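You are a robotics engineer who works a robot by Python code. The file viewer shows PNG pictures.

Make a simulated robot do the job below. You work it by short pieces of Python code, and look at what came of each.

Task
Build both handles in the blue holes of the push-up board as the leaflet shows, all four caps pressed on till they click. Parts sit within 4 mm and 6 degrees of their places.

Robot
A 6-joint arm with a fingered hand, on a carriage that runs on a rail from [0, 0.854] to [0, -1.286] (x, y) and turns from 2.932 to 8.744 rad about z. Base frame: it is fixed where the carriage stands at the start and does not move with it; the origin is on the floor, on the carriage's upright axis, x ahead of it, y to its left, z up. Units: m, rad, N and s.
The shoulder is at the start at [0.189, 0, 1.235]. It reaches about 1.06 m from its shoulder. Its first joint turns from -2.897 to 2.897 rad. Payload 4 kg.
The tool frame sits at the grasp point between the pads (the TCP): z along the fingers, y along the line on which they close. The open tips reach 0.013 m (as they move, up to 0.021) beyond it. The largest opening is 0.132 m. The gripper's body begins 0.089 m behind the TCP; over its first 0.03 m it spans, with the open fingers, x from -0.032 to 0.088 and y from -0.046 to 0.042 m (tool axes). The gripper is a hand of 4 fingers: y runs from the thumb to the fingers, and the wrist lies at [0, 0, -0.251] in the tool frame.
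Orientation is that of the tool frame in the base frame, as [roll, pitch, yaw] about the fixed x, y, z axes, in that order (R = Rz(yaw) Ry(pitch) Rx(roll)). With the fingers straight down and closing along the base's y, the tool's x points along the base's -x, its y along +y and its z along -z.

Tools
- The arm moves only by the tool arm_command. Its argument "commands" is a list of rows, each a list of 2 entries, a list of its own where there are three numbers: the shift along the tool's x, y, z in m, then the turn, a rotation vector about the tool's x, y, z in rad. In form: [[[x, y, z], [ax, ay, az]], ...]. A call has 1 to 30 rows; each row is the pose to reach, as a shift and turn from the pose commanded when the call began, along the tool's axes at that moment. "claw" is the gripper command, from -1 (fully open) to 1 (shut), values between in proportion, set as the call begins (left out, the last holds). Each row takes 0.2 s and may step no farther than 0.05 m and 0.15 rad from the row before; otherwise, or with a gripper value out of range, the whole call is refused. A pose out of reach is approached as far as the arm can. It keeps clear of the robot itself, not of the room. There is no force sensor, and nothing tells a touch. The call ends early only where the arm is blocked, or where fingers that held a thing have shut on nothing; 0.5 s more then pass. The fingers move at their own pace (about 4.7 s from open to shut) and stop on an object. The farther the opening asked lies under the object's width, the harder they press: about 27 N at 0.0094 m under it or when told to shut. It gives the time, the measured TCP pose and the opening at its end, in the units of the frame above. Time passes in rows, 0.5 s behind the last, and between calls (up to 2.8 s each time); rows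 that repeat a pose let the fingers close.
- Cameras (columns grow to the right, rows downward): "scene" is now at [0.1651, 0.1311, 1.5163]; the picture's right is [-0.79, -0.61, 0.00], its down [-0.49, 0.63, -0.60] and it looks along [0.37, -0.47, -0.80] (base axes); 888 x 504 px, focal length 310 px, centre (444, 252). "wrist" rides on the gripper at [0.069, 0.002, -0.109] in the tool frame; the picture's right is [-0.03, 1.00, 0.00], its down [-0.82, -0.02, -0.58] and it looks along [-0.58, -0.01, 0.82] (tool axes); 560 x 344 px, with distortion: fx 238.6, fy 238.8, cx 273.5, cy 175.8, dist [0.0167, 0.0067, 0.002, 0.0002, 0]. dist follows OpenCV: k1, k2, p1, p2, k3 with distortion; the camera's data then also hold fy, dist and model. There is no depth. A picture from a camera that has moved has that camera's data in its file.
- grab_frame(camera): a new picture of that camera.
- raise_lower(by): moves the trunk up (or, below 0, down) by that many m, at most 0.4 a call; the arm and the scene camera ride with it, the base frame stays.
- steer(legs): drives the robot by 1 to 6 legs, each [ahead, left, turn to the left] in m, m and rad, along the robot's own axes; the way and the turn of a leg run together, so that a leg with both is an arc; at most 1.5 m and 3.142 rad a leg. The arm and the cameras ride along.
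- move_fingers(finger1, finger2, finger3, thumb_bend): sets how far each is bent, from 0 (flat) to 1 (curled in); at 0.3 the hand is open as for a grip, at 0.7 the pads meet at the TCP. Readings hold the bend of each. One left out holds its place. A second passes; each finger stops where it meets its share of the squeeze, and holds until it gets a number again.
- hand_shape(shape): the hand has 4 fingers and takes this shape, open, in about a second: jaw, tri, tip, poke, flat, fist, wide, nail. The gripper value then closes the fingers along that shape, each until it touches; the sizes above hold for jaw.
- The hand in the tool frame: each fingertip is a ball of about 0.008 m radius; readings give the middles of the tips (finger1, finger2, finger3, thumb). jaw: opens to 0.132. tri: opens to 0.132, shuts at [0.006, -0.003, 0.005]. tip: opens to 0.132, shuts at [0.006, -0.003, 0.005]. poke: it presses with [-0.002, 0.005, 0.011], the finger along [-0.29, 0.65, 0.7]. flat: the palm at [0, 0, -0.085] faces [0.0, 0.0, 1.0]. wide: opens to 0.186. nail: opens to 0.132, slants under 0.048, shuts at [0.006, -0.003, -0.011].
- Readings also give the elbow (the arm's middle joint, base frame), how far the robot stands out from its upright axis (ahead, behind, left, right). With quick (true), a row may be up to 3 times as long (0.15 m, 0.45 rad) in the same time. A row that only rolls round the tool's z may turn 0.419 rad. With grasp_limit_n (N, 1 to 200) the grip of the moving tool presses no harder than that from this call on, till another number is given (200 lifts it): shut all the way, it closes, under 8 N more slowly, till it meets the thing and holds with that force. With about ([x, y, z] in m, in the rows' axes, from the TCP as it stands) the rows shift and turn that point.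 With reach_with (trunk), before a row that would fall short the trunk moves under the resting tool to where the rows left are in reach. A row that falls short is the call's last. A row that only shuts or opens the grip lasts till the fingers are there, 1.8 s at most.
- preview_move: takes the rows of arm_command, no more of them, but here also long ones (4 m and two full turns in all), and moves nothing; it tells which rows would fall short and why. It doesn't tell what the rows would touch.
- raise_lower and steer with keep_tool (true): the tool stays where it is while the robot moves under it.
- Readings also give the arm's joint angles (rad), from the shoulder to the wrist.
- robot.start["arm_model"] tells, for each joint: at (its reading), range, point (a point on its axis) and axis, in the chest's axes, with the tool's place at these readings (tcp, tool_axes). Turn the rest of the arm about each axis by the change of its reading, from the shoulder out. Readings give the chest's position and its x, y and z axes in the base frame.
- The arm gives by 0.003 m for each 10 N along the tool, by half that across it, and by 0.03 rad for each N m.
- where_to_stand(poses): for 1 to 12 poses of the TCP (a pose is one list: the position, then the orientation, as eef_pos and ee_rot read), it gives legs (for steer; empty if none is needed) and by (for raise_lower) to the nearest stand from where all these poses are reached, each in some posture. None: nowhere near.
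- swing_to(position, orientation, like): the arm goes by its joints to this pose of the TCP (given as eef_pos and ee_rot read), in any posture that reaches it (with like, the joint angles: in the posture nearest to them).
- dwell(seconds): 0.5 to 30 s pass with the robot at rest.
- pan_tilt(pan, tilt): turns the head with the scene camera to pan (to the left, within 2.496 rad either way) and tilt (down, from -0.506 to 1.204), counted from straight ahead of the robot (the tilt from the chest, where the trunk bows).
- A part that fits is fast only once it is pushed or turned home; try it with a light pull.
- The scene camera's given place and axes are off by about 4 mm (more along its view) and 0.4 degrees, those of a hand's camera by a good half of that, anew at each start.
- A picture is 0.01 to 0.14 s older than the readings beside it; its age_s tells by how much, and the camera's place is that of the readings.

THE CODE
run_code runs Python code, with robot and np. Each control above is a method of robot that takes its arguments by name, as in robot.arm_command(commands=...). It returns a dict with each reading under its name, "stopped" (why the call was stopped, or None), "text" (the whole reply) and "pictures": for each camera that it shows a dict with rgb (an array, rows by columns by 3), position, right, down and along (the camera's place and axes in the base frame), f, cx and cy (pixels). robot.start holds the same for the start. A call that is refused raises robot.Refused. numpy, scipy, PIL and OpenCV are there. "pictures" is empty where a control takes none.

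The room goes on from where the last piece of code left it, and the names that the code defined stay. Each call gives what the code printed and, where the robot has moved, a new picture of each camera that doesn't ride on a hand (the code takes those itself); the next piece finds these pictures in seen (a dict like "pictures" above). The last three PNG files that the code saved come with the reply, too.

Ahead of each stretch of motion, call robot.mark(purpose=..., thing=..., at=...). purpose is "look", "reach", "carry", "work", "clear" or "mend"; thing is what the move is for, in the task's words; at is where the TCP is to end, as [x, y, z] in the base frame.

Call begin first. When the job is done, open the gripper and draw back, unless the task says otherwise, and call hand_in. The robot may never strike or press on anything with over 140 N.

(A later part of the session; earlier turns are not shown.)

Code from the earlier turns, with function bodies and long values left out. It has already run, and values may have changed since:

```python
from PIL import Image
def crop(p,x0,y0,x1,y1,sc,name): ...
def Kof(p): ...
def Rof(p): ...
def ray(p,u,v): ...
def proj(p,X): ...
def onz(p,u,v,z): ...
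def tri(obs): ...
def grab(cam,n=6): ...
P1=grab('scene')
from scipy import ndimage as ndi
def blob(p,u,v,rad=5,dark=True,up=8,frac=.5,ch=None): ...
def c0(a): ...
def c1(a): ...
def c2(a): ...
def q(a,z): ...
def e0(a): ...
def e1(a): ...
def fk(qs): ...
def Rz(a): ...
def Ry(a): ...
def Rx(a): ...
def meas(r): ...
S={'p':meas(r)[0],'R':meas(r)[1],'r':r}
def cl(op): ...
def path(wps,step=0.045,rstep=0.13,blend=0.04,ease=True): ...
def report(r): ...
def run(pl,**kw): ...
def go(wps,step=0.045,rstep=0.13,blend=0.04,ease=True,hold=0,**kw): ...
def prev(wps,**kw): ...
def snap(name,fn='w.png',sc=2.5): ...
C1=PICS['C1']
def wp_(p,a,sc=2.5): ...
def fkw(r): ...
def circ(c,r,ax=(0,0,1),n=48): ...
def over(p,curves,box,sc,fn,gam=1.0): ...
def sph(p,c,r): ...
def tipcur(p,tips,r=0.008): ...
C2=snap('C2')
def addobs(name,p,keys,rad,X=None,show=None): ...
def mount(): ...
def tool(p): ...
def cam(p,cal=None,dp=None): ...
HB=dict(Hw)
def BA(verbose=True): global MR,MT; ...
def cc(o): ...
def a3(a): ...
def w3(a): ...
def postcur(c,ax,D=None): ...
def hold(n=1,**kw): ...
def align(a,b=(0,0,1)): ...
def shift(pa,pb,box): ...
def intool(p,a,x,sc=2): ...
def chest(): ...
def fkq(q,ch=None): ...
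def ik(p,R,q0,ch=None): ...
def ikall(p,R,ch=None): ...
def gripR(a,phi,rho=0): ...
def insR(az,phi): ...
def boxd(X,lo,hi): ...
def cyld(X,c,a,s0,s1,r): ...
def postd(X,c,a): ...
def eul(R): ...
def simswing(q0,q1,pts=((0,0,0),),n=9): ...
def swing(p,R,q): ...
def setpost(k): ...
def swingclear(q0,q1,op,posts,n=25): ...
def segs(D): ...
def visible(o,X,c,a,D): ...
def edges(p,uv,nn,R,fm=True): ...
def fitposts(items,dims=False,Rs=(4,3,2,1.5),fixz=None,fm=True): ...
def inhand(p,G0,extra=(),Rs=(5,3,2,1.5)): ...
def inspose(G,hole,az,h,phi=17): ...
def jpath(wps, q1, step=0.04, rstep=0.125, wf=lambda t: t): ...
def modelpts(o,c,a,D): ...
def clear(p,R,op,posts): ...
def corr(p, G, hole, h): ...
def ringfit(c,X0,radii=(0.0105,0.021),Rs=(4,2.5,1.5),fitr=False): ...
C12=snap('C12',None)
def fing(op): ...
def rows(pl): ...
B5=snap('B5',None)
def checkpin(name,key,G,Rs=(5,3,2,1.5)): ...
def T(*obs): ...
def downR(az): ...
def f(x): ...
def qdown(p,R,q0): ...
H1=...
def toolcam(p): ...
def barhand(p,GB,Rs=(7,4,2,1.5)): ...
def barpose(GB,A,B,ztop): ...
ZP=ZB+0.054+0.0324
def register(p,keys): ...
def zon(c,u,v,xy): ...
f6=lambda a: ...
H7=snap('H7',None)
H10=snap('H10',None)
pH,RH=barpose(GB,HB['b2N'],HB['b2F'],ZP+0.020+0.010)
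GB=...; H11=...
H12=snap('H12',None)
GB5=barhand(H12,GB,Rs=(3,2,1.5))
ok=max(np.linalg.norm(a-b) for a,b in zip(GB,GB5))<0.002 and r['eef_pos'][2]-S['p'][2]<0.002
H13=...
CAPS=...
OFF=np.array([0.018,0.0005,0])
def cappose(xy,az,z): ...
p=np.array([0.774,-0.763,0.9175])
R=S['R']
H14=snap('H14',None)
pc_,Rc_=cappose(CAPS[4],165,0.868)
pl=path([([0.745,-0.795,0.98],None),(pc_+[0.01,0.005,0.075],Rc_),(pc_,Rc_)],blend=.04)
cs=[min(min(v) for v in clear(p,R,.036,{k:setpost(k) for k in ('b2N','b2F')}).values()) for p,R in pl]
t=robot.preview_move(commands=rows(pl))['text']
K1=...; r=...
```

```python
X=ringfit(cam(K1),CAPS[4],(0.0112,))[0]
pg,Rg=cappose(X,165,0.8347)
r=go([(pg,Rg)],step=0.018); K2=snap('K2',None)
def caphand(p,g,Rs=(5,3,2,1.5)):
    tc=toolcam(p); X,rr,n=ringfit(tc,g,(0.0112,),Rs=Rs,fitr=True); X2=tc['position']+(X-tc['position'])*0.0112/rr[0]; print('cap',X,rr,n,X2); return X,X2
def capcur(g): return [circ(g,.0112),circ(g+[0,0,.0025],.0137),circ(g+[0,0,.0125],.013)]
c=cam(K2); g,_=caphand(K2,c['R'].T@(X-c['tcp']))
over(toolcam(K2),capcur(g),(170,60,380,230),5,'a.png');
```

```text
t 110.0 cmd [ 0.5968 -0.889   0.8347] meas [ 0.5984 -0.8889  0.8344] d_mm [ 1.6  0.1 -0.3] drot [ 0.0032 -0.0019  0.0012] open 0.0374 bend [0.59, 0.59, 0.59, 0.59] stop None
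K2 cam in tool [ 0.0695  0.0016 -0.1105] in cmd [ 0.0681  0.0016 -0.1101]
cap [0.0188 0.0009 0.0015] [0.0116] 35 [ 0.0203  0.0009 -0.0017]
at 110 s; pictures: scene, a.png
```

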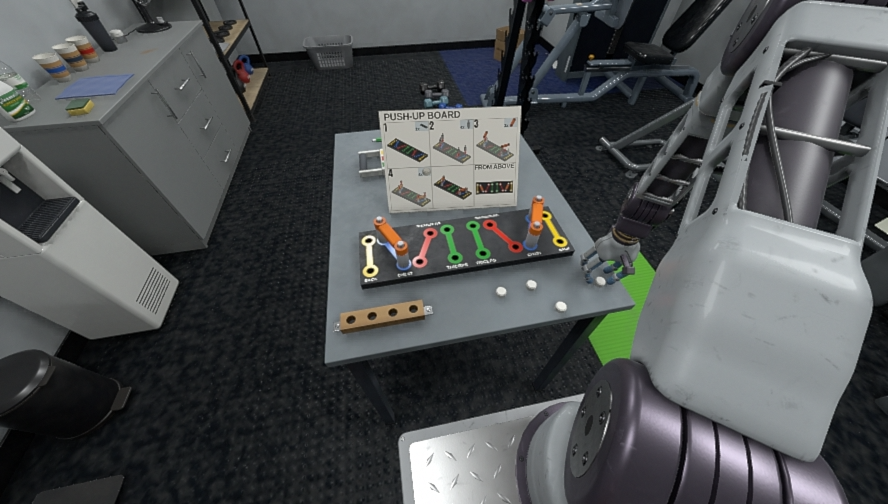

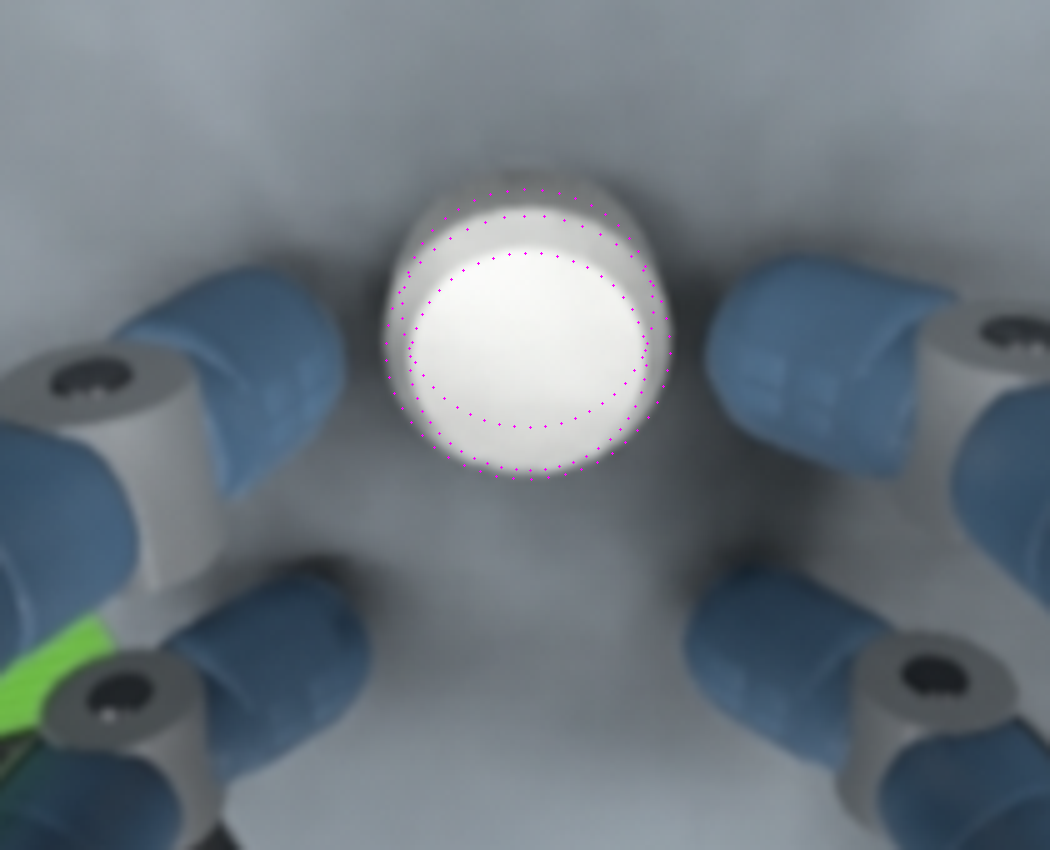

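```python
r=hold(1,claw=1,grasp_limit_n=14); print(r['fingertips']); K3=snap('K3',None); g3,_=caphand(K3,g)
Image.fromarray(np.hstack([over(toolcam(q_),capcur(g),(200,70,350,220),5,None) for q_ in (K2,K3)])).save('a.png')
```

```text
t 112.7 cmd [ 0.5968 -0.889   0.8347] meas [ 0.5985 -0.8888  0.8343] d_mm [ 1.7  0.2 -0.4] drot [ 0.0032 -0.0019  0.0012] open 0.016 bend [0.64, 0.72, 0.71, 0.62] stop None
[[0.0175, 0.0172, 0.0036], [-0.0178, 0.0044, 0.0043], [-0.0177, -0.0052, 0.0037], [0.0188, -0.0192, 0.0044]]
K3 cam in tool [ 0.0696  0.0016 -0.1105] in cmd [ 0.0681  0.0017 -0.11  ]
cap [ 0.0193 -0.0004  0.0015] [0.0115] 49 [ 0.0204 -0.0003 -0.0009]
at 113 s; pictures: scene, a.png
```

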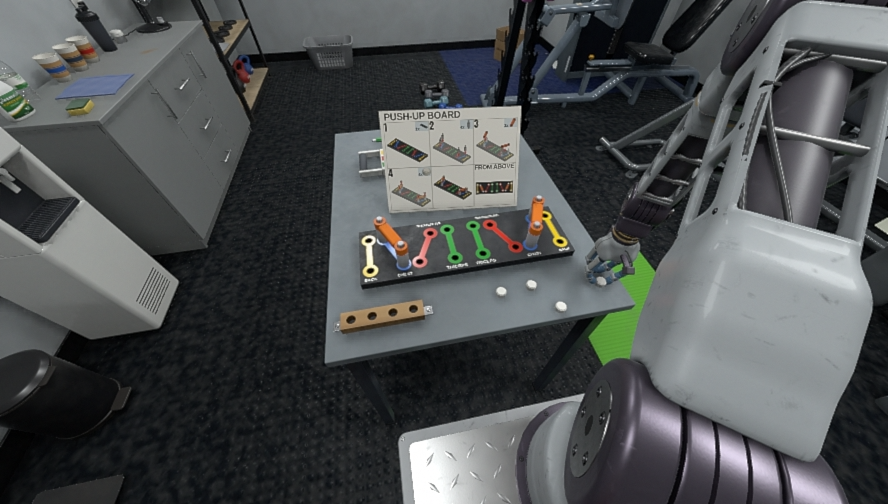

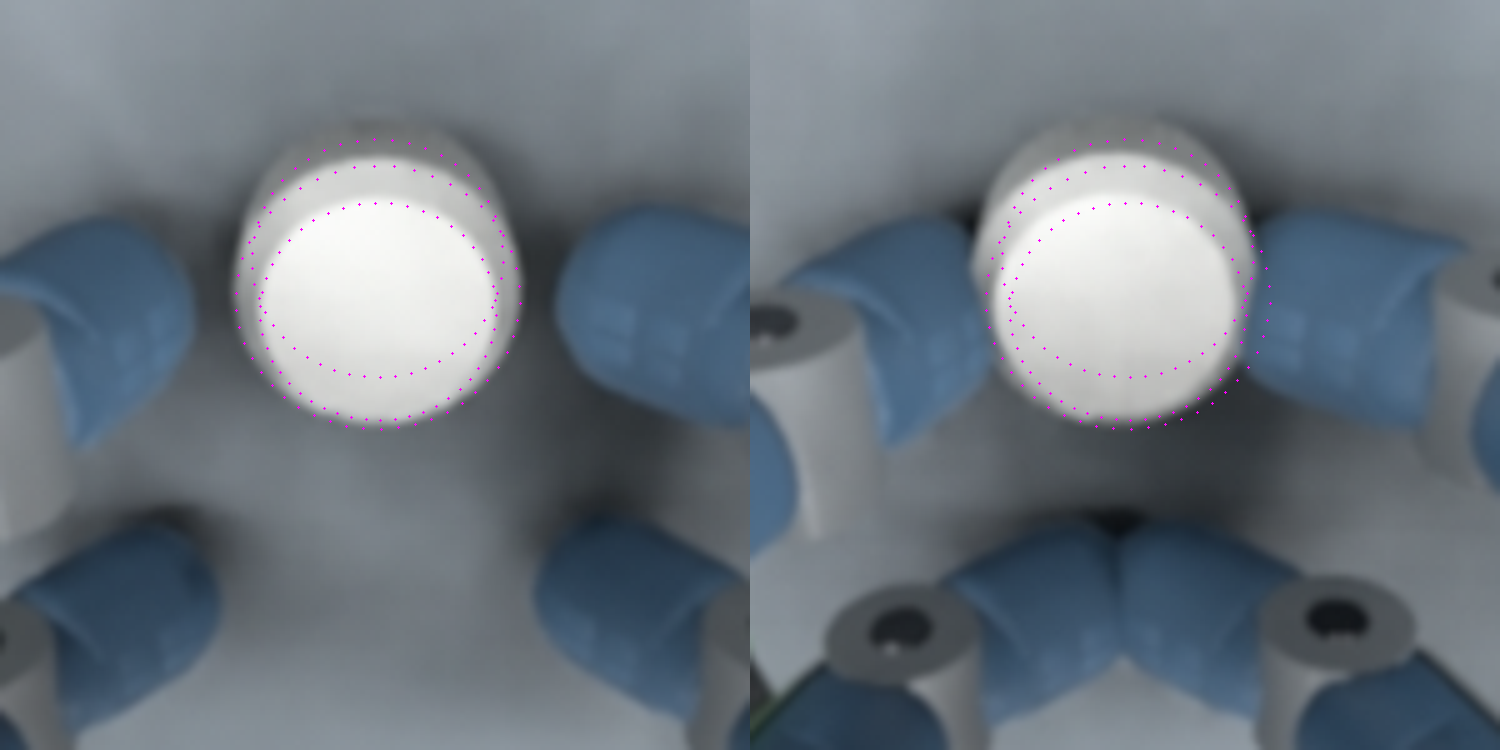

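```python
gc=np.array([0.0197,-0.0004,0.0005])
def capover(key,az,z,g): R=downR(az); return np.r_[HB[key][:2],z]-R@[g[0],g[1],0],R
pt,Rt=capover('b2F',165,0.966,gc)
robot.mark(purpose='carry',thing='cap onto the far right post',at=[float(pt[0]),float(pt[1]),0.936])
r=go([(S['p']+[0.01,0.005,0.09],None),([0.73,-0.84,0.98],None),(pt+[-.015,-.008,0.015],Rt),(pt,Rt)],step=0.04,blend=.03); print(r['fingertips'])
def capcheck(name,key,keys,g):
    p=snap(name,None); g2,_=caphand(p,g); c=register(p,keys); X=c['tcp']+c['R']@(g2+[0,0,.0133]); print('cap bottom',X,'off mm',np.round((X-HB[key])[:2]*1e3,1),'cmd err',np.round((c['tcp']-S['p'])*1e3,1))
    Ps=grab('scene'); Ps['dp']=P1['dp']; u,v=proj(cam(Ps),X)[0].astype(int)
    Image.fromarray(np.hstack([over(c,[circ(np.r_[HB[key][:2],0.9325],.0064),circ(np.r_[HB[key][:2],0.921],.0163)]+[c['tcp']+q_@c['R'].T for q_ in capcur(g2)[:1]],(190,20,360,220),4.5,None),over(cam(Ps),[],(u-20,v-30,u+20,v+30),15,None)])).save('a.png')
    return p,g2,X
K4,g4,X=capcheck('K4','b2F',['y2F','r2F','g2F'],gc)
```

```text
t 115.4 cmd [ 0.8435 -0.7903  0.966 ] meas [ 0.8417 -0.7919  0.9647] d_mm [-1.8 -1.6 -1.3] drot [-0.0008 -0.0008  0.0002] open 0.0156 bend [0.64, 0.72, 0.71, 0.63] stop None
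[[0.0175, 0.0172, 0.0036], [-0.0178, 0.0044, 0.0043], [-0.0177, -0.0052, 0.0037], [0.0194, -0.0184, 0.0043]]
K4 cam in tool [ 0.0694  0.002  -0.1112] in cmd [ 0.0708  0.0001 -0.1098]
cap [ 0.0199 -0.0004  0.0005] [0.0113] 57 [ 0.0203 -0.0004 -0.0003]
reg ['y2F', 'r2F', 'g2F'] [ 0.4 -0.1  0.7  0.3 -0.1 -0.3] [-0.02  0.03 -0.03 -0.08  0.05  0.08]
cap bottom [ 0.8226 -0.787   0.9523] off mm [-1.7 -1.4] cmd err [-1.5 -1.5  0.1]
at 115 s; pictures: scene, a.png
```

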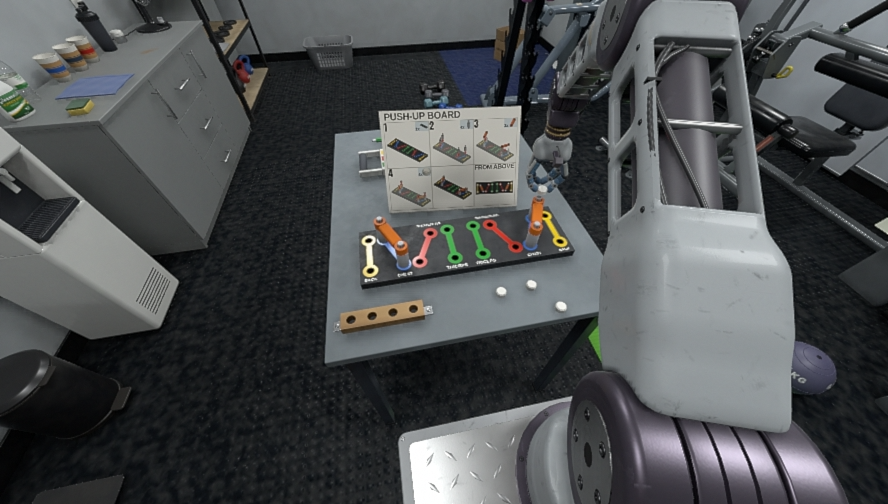

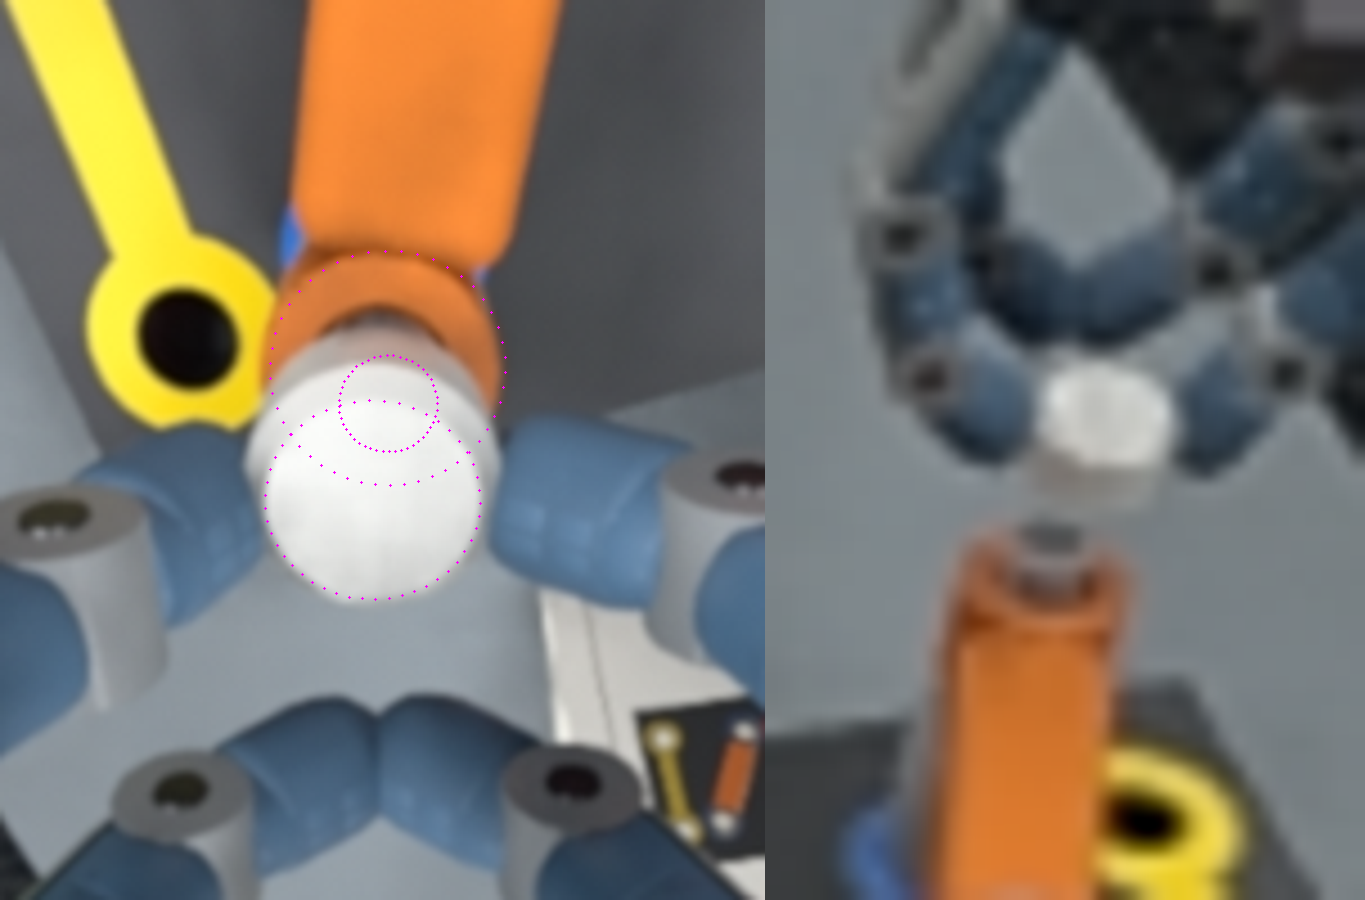

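```python
PIN={}
for p,ks,keys in [(H14,('b2N','b2F'),['y2N','y2F','r2F','g2F']),(H7,('bF','bN'),['yN','rF','rN','g1F','g2F'])]:
    c=register(p,keys)
    for k in ks:
        f_=ringfit(c,np.r_[HB[k][:2],0.9328],(0.0064,),Rs=(2,1.5,1),fitr=True); f2=ringfit(c,np.r_[HB[k][:2],0.9213],(0.0163,),Rs=(3,2,1),fitr=True); PIN[k]=f_[0]; print(k,np.round((f_[0]-HB[k])[:2]*1e3,1),f_[1:],np.round((f2[0]-HB[k])[:2]*1e3,1),f2[1:])
d=(PIN['b2F']-X)[:2]; print(d)
r=run([(S['p']+np.r_[d*0.8,-dz],S['R']) for dz in (0.006,0.013,0.0165)])
K5,g5,X=capcheck('K5','b2F',['y2F','r2F','g2F'],gc); print((X-PIN['b2F'])*1e3)
```

```text
reg ['y2N', 'y2F', 'r2F', 'g2F'] [-0.4 -0.1  0.4 -0.6  0.1  1.1] [-0.05 -0.03  0.11  0.13 -0.06 -0.05  0.01 -0.02]
b2N [ 0.1 -0.7] (array([0.0065]), 63) [-0.5 -0.9] (array([0.0167]), 41)
b2F [ 0.3 -0.5] (array([0.0065]), 52) [ 0.3 -1.8] (array([0.0165]), 40)
reg ['yN', 'rF', 'rN', 'g1F', 'g2F'] [ 0.1  0.1 -0.  -0.4  0.   0.6] [ 0.07 -0.06  0.   -0.06 -0.09  0.16 -0.06  0.05  0.06 -0.07]
bF [ 0.  -0.3] (array([0.0072]), 27) [0.4 0.7] (array([0.0166]), 31)
bN [0.5 0.3] (array([0.0066]), 48) [-0.3  0.2] (array([0.0165]), 43)
[0.002  0.0009]
t 116.2 cmd [ 0.845  -0.7896  0.9495] meas [ 0.845  -0.7904  0.9486] d_mm [-0.  -0.8 -0.9] drot [-0.0008 -0.0008  0.0002] open 0.0156 bend [0.64, 0.72, 0.71, 0.63] stop None
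K5 cam in tool [ 0.0694  0.0016 -0.1104] in cmd [ 0.0693  0.0009 -0.1094]
cap [ 0.0199 -0.0004  0.0005] [0.0113] 58 [ 0.0204 -0.0004 -0.0006]
reg ['y2F', 'r2F', 'g2F'] [-0.2 -0.9  0.9 -0.   0.1 -0.3] [-0.07  0.03 -0.01 -0.11  0.03  0.1 ]
cap bottom [ 0.8254 -0.7864  0.936 ] off mm [ 1.  -0.8] cmd err [-0.3 -1.6  0.3]
[ 0.7523 -0.3139  3.2262]
at 116 s; pictures: scene, a.png
```

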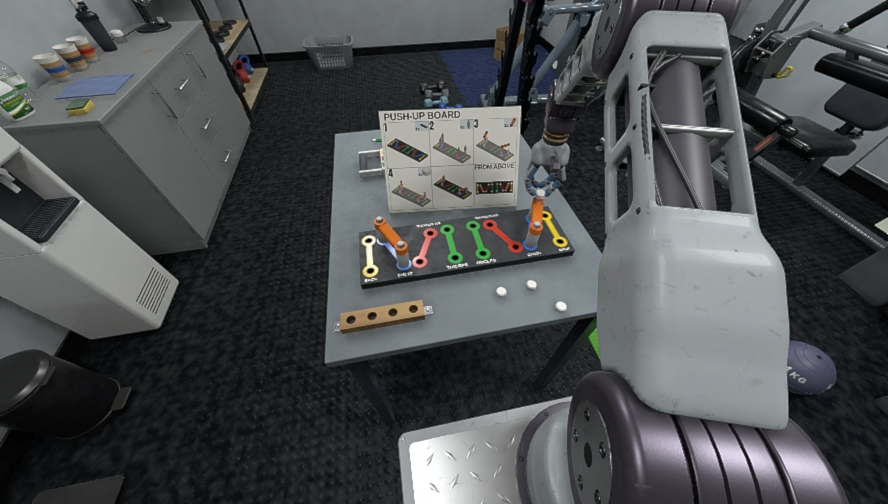

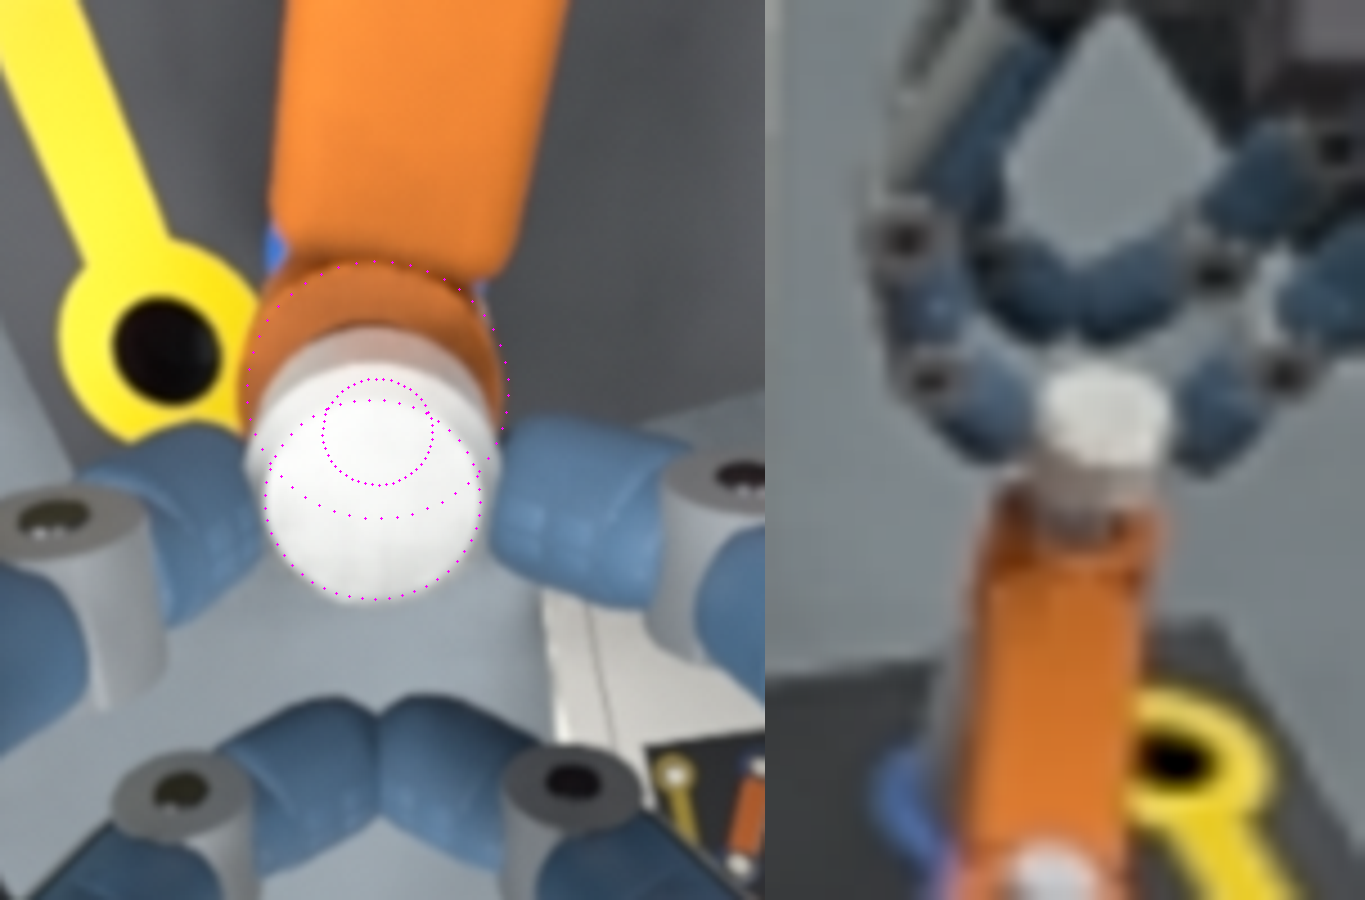

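```python
p=S['p']+[-0.0005,0.0001,0]; R=S['R']
r=run([(p+[0,0,-dz],R) for dz in (0.004,0.008,0.011)]); print(r['fingertips'])
K6,g6,X=capcheck('K6','b2F',['y2F','r2F','g2F'],gc)
```

```text
t 117.1 cmd [ 0.8445 -0.7895  0.9385] meas [ 0.8448 -0.7904  0.9382] d_mm [ 0.3 -0.9 -0.3] drot [-0.0013 -0.0027  0.0002] open 0.0156 bend [0.64, 0.72, 0.71, 0.63] stop None
[[0.0175, 0.0172, 0.0036], [-0.0178, 0.0044, 0.0043], [-0.0177, -0.0052, 0.0037], [0.0194, -0.0184, 0.0043]]
K6 cam in tool [ 0.0687  0.0015 -0.1095] in cmd [ 0.0686  0.0008 -0.109 ]
cap [ 0.0199 -0.0004  0.0005] [0.0113] 51 [ 0.0206 -0.0004 -0.0009]
reg ['y2F', 'r2F', 'g2F'] [-0.6  0.2  0.9  0.4  0.2  0.4] [-0.02  0.04 -0.01 -0.09  0.03  0.05]
cap bottom [ 0.8251 -0.7855  0.9251] off mm [0.8 0. ] cmd err [-0.1 -0.8  0.5]
at 117 s; pictures: scene, a.png
```

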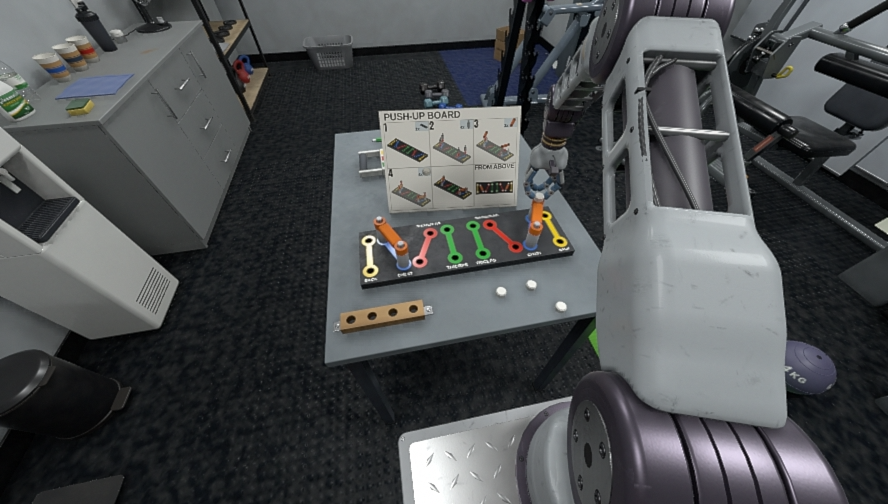

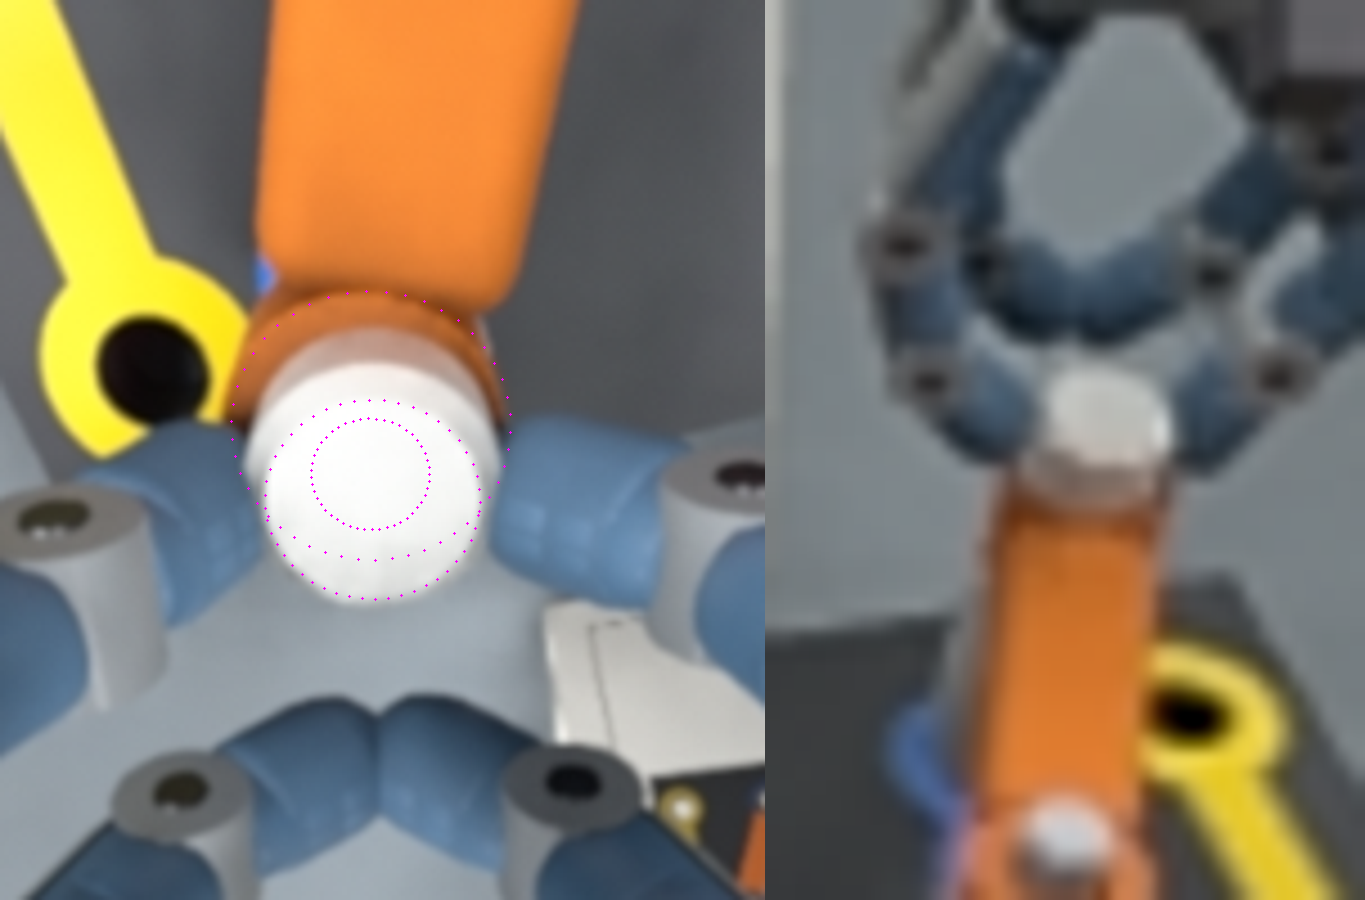

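```python
robot.mark(purpose='work',thing='press the cap till it clicks',at=[0.8445,-0.7895,0.935])
p=S['p']+[-0.0002,-0.0002,0]
r=run([(p+[0,0,-dz],R) for dz in (0.002,0.005,0.008,0.011,0.011)],claw=1,grasp_limit_n=27); print(r['fingertips'])
K7,g7,X=capcheck('K7','b2F',['y2F','r2F','g2F'],gc)
```

```text
t 118.2 cmd [ 0.8443 -0.7897  0.9275] meas [ 0.8455 -0.7908  0.9342] d_mm [ 1.2 -1.1  6.7] drot [-0.0008 -0.0008  0.0002] open 0.0157 bend [0.64, 0.72, 0.71, 0.63] stop None
[[0.0175, 0.0172, 0.0036], [-0.0176, 0.0039, 0.0044], [-0.0172, -0.0053, 0.004], [0.0191, -0.0169, 0.0029]]
K7 cam in tool [ 0.0691  0.0014 -0.1098] in cmd [ 0.0678  0.0006 -0.1164]
cap [0.0188 0.0007 0.0005] [0.0115] 61 [ 0.0202  0.0007 -0.0023]
reg ['y2F', 'r2F'] [-0.9 -0.4  0.6 -0.2  0.3  1.3] [-0.04  0.07  0.   -0.06]
cap bottom [ 0.8265 -0.7857  0.921 ] off mm [ 2.2 -0.1] cmd err [ 0.2 -1.6  7.3]
at 118 s; pictures: scene, a.png
```

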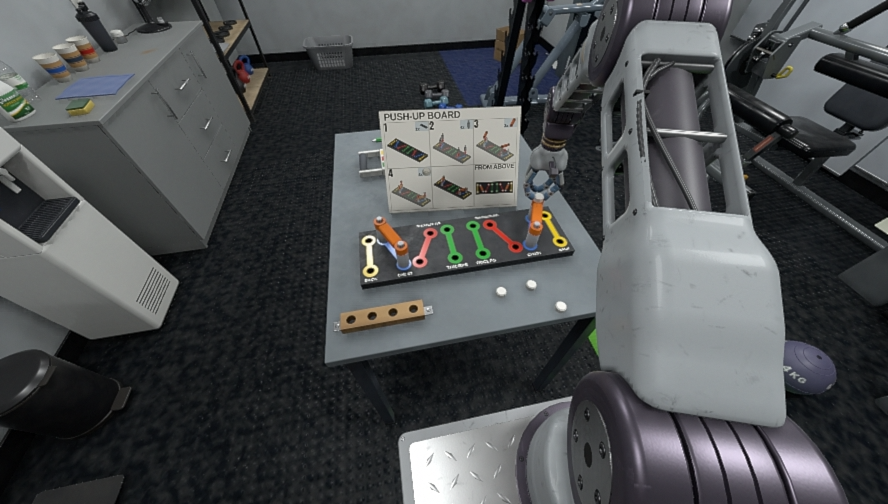

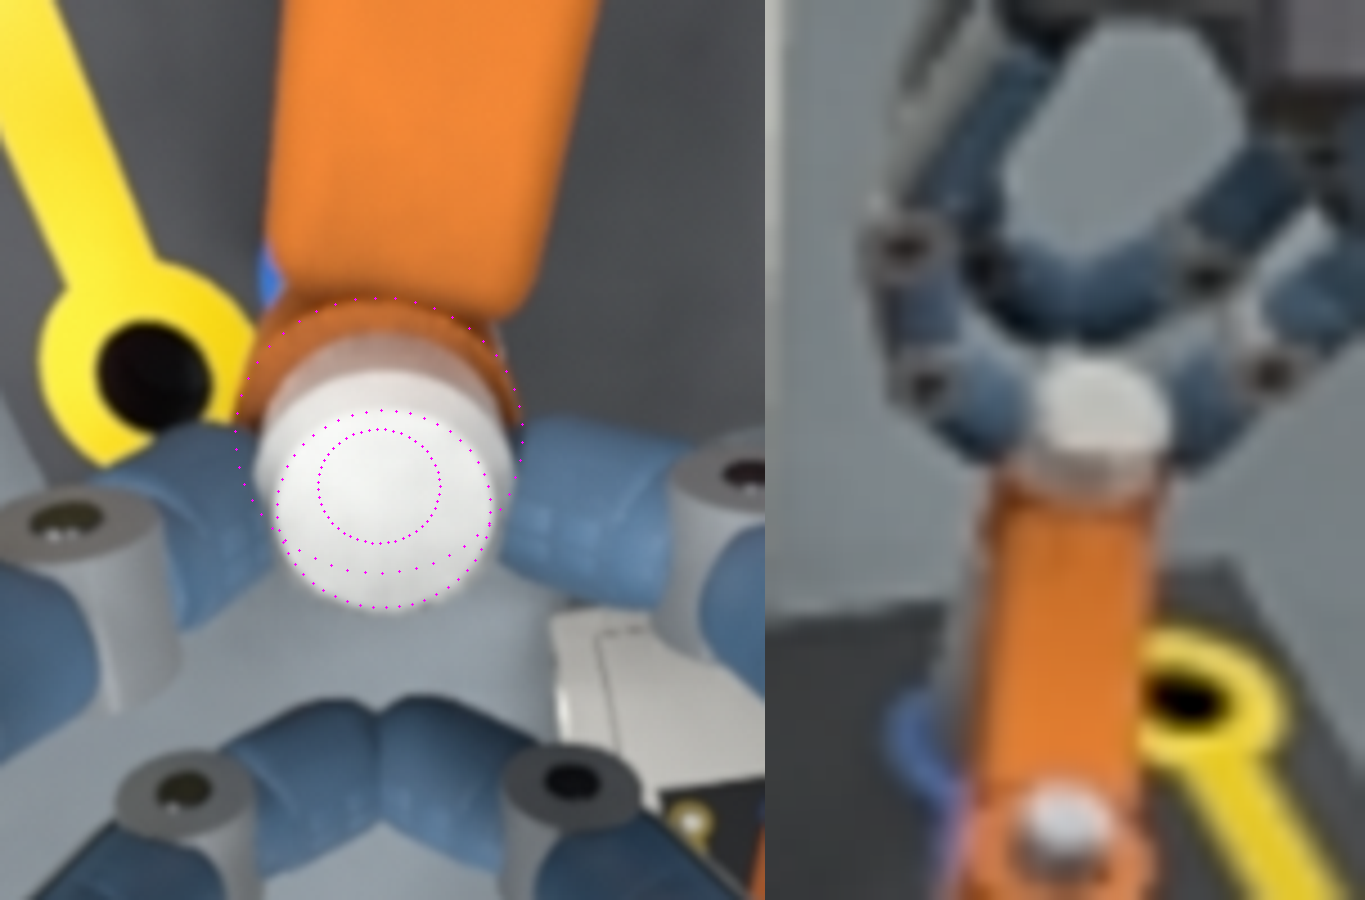

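```python
Pa=grab('scene',8)
robot.mark(purpose='work',thing='light pull on the cap',at=[0.8443,-0.7897,0.940])
r=run([(np.r_[p[:2],z],R) for z in (0.935,0.9395)]); print(r['fingertips'])
K8,g8,X=capcheck('K8','b2F',['y2F','r2F','g2F'],gc); Pb=grab('scene',8)
def barwidth(p,rows_=(30,45,60,70)):
    out=[]
    for v in rows_:
        a=p['rgb'][v-2:v+3].astype(float).mean(0); o=a[:,0]-a[:,1]; o=ndi.zoom(o,8,order=3); lab,_=ndi.label(o>0.5*np.percentile(o[8*200:8*360],90)); k=np.bincount(lab[8*200:8*360][lab[8*200:8*360]>0]).argmax(); i=np.nonzero(lab==k)[0]; out.append((i[-1]-i[0])/8)
    return out
for q_ in (K4,K5,K6,K7,K8): print(round(cam(q_)['tcp'][2],4),barwidth(q_),np.mean(barwidth(q_)))
Image.fromarray(np.hstack([over(q_,[],(518,183,558,255),13,None) for q_ in (Pa,Pb)])).save('b.png')
```

```text
t 119.0 cmd [ 0.8443 -0.7897  0.9395] meas [ 0.8451 -0.7901  0.9375] d_mm [ 0.8 -0.4 -2. ] drot [-0.0002 -0.0031  0.0002] open 0.0155 bend [0.64, 0.72, 0.71, 0.63] stop None
[[0.0175, 0.0172, 0.0036], [-0.0176, 0.0039, 0.0044], [-0.0172, -0.0053, 0.004], [0.0183, -0.0168, 0.0043]]
K8 cam in tool [ 0.0692  0.0016 -0.1118] in cmd [ 0.0687  0.0013 -0.1096]
cap [0.0197 0.0009 0.0005] [0.0114] 56 [ 0.0205  0.001  -0.0013]
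reg ['y2F', 'r2F', 'g2F'] [-0.8 -0.1  0.4  0.1  0.3  0.7] [-0.01  0.04 -0.04 -0.1   0.03  0.05]
cap bottom [ 0.8254 -0.784   0.9251] off mm [1.1 1.5] cmd err [-0.2 -0.4 -0.6]
0.9661 [np.float64(54.5), np.float64(52.5), np.float64(50.875), np.float64(46.625)] 51.125
0.9498 [np.float64(60.875), np.float64(58.875), np.float64(56.875), np.float64(53.5)] 57.53125
0.939 [np.float64(66.125), np.float64(64.125), np.float64(61.625), np.float64(60.0)] 62.96875
0.9348 [np.float64(67.75), np.float64(65.625), np.float64(63.5), np.float64(62.125)] 64.75
0.9389 [np.float64(66.5), np.float64(64.375), np.float64(62.375), np.float64(60.75)] 63.5
at 119 s; pictures: scene, a.png, b.png
```

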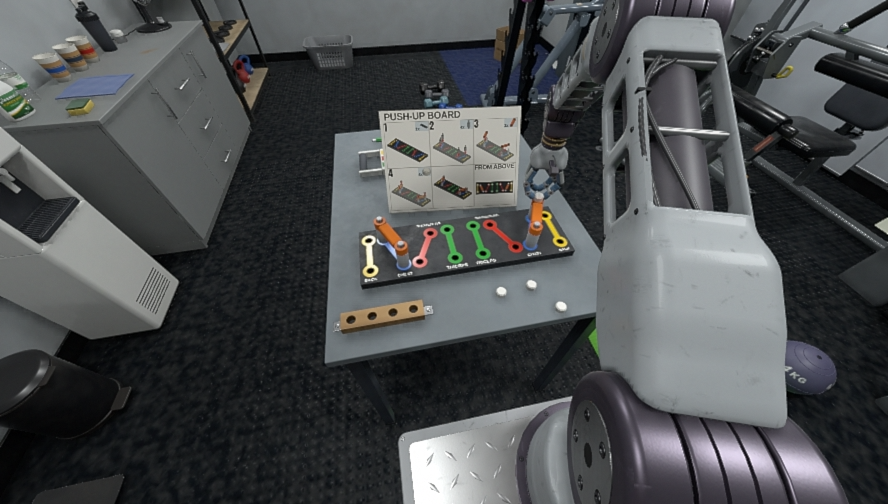

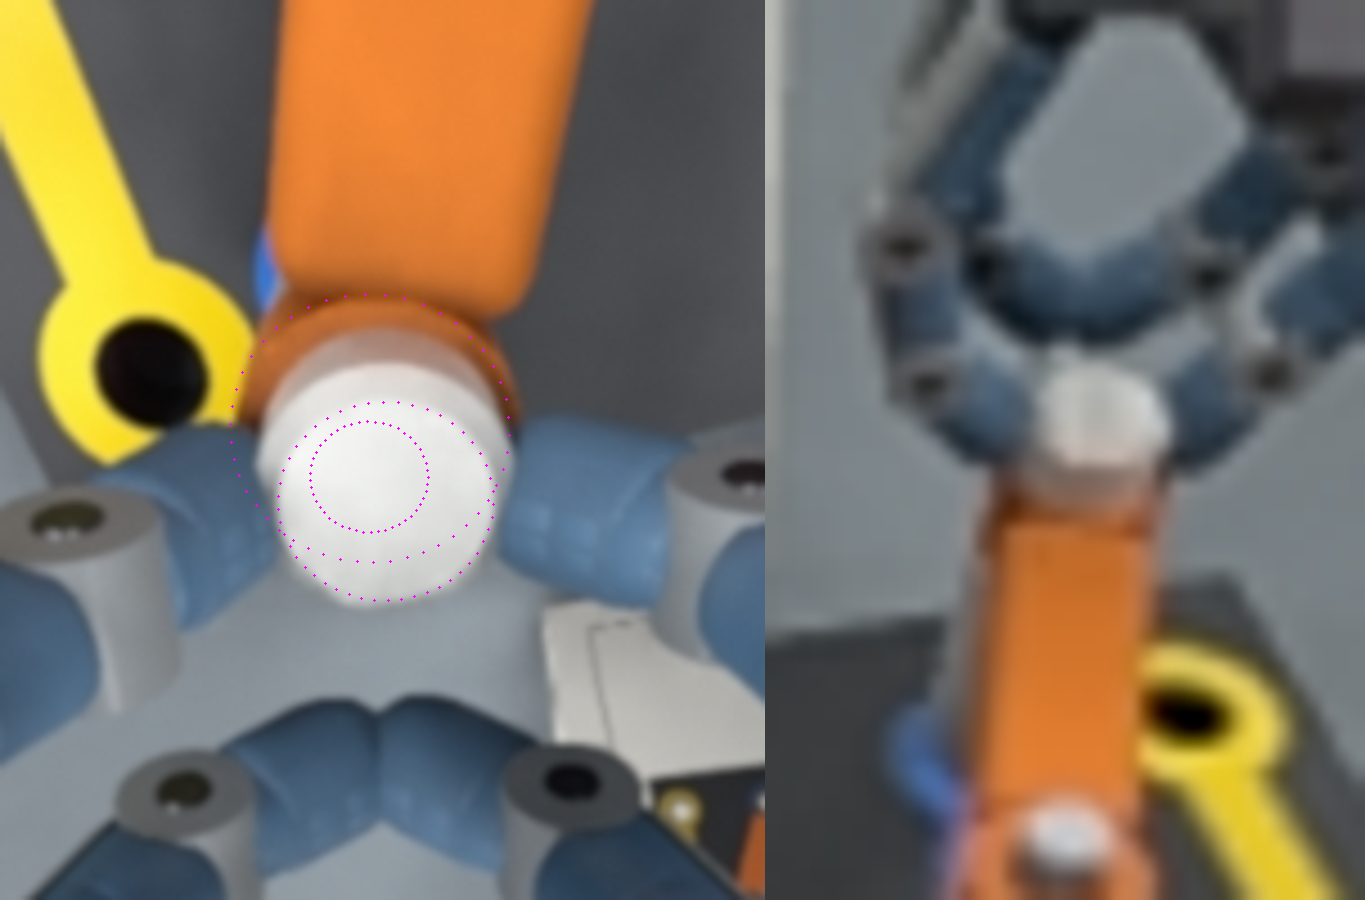

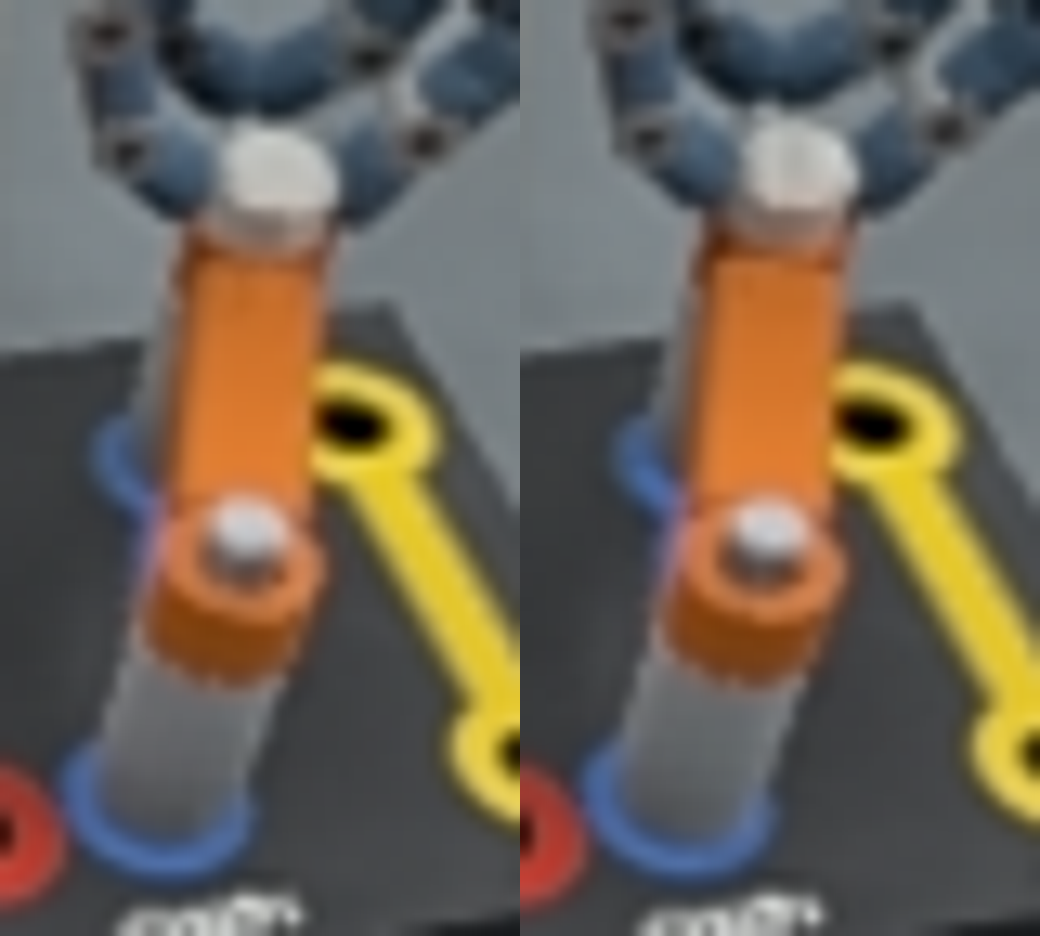

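```python
r=run([(np.array([0.844,-0.7905,0.942]),R)]); print(r['fingertips'])
K9,g9,X=capcheck('K9','b2F',['y2F','r2F','g2F'],gc); Pc=grab('scene',8)
for q_ in (K5,K6,K7,K8,K9): print(round(cam(q_)['tcp'][2],4),np.mean(barwidth(q_)))
Image.fromarray(np.hstack([over(q_,[],(518,183,558,255),12,None) for q_ in (Pa,Pb,Pc)])).save('b.png')
Image.fromarray(np.hstack([over(q_,[],(230,40,320,170),4.4,None) for q_ in (K6,K7,K8,K9)])).save('a.png')
```

```text
t 119.6 cmd [ 0.844  -0.7905  0.942 ] meas [ 0.8449 -0.7917  0.9412] d_mm [ 0.9 -1.2 -0.8] drot [-0.0002 -0.0031  0.0002] open 0.0154 bend [0.64, 0.72, 0.71, 0.63] stop None
[[0.0175, 0.0172, 0.0036], [-0.0176, 0.0039, 0.0044], [-0.0172, -0.0053, 0.004], [0.0183, -0.0168, 0.0043]]
K9 cam in tool [ 0.0694  0.0022 -0.1106] in cmd [ 0.0685  0.0012 -0.1096]
cap [0.0199 0.0006 0.0005] [0.0114] 57 [ 0.0207  0.0006 -0.0012]
reg ['y2F', 'r2F', 'g2F'] [-1.1  0.1  0.5  0.2  0.3  0.6] [-0.02  0.04 -0.01 -0.09  0.02  0.04]
cap bottom [ 0.8247 -0.7854  0.9283] off mm [0.4 0.1] cmd err [-0.3 -0.7  0.2]
0.9498 57.53125
0.939 62.96875
0.9348 64.75
0.9389 63.5
0.9422 63.4375
at 120 s; pictures: scene, b.png, a.png
```

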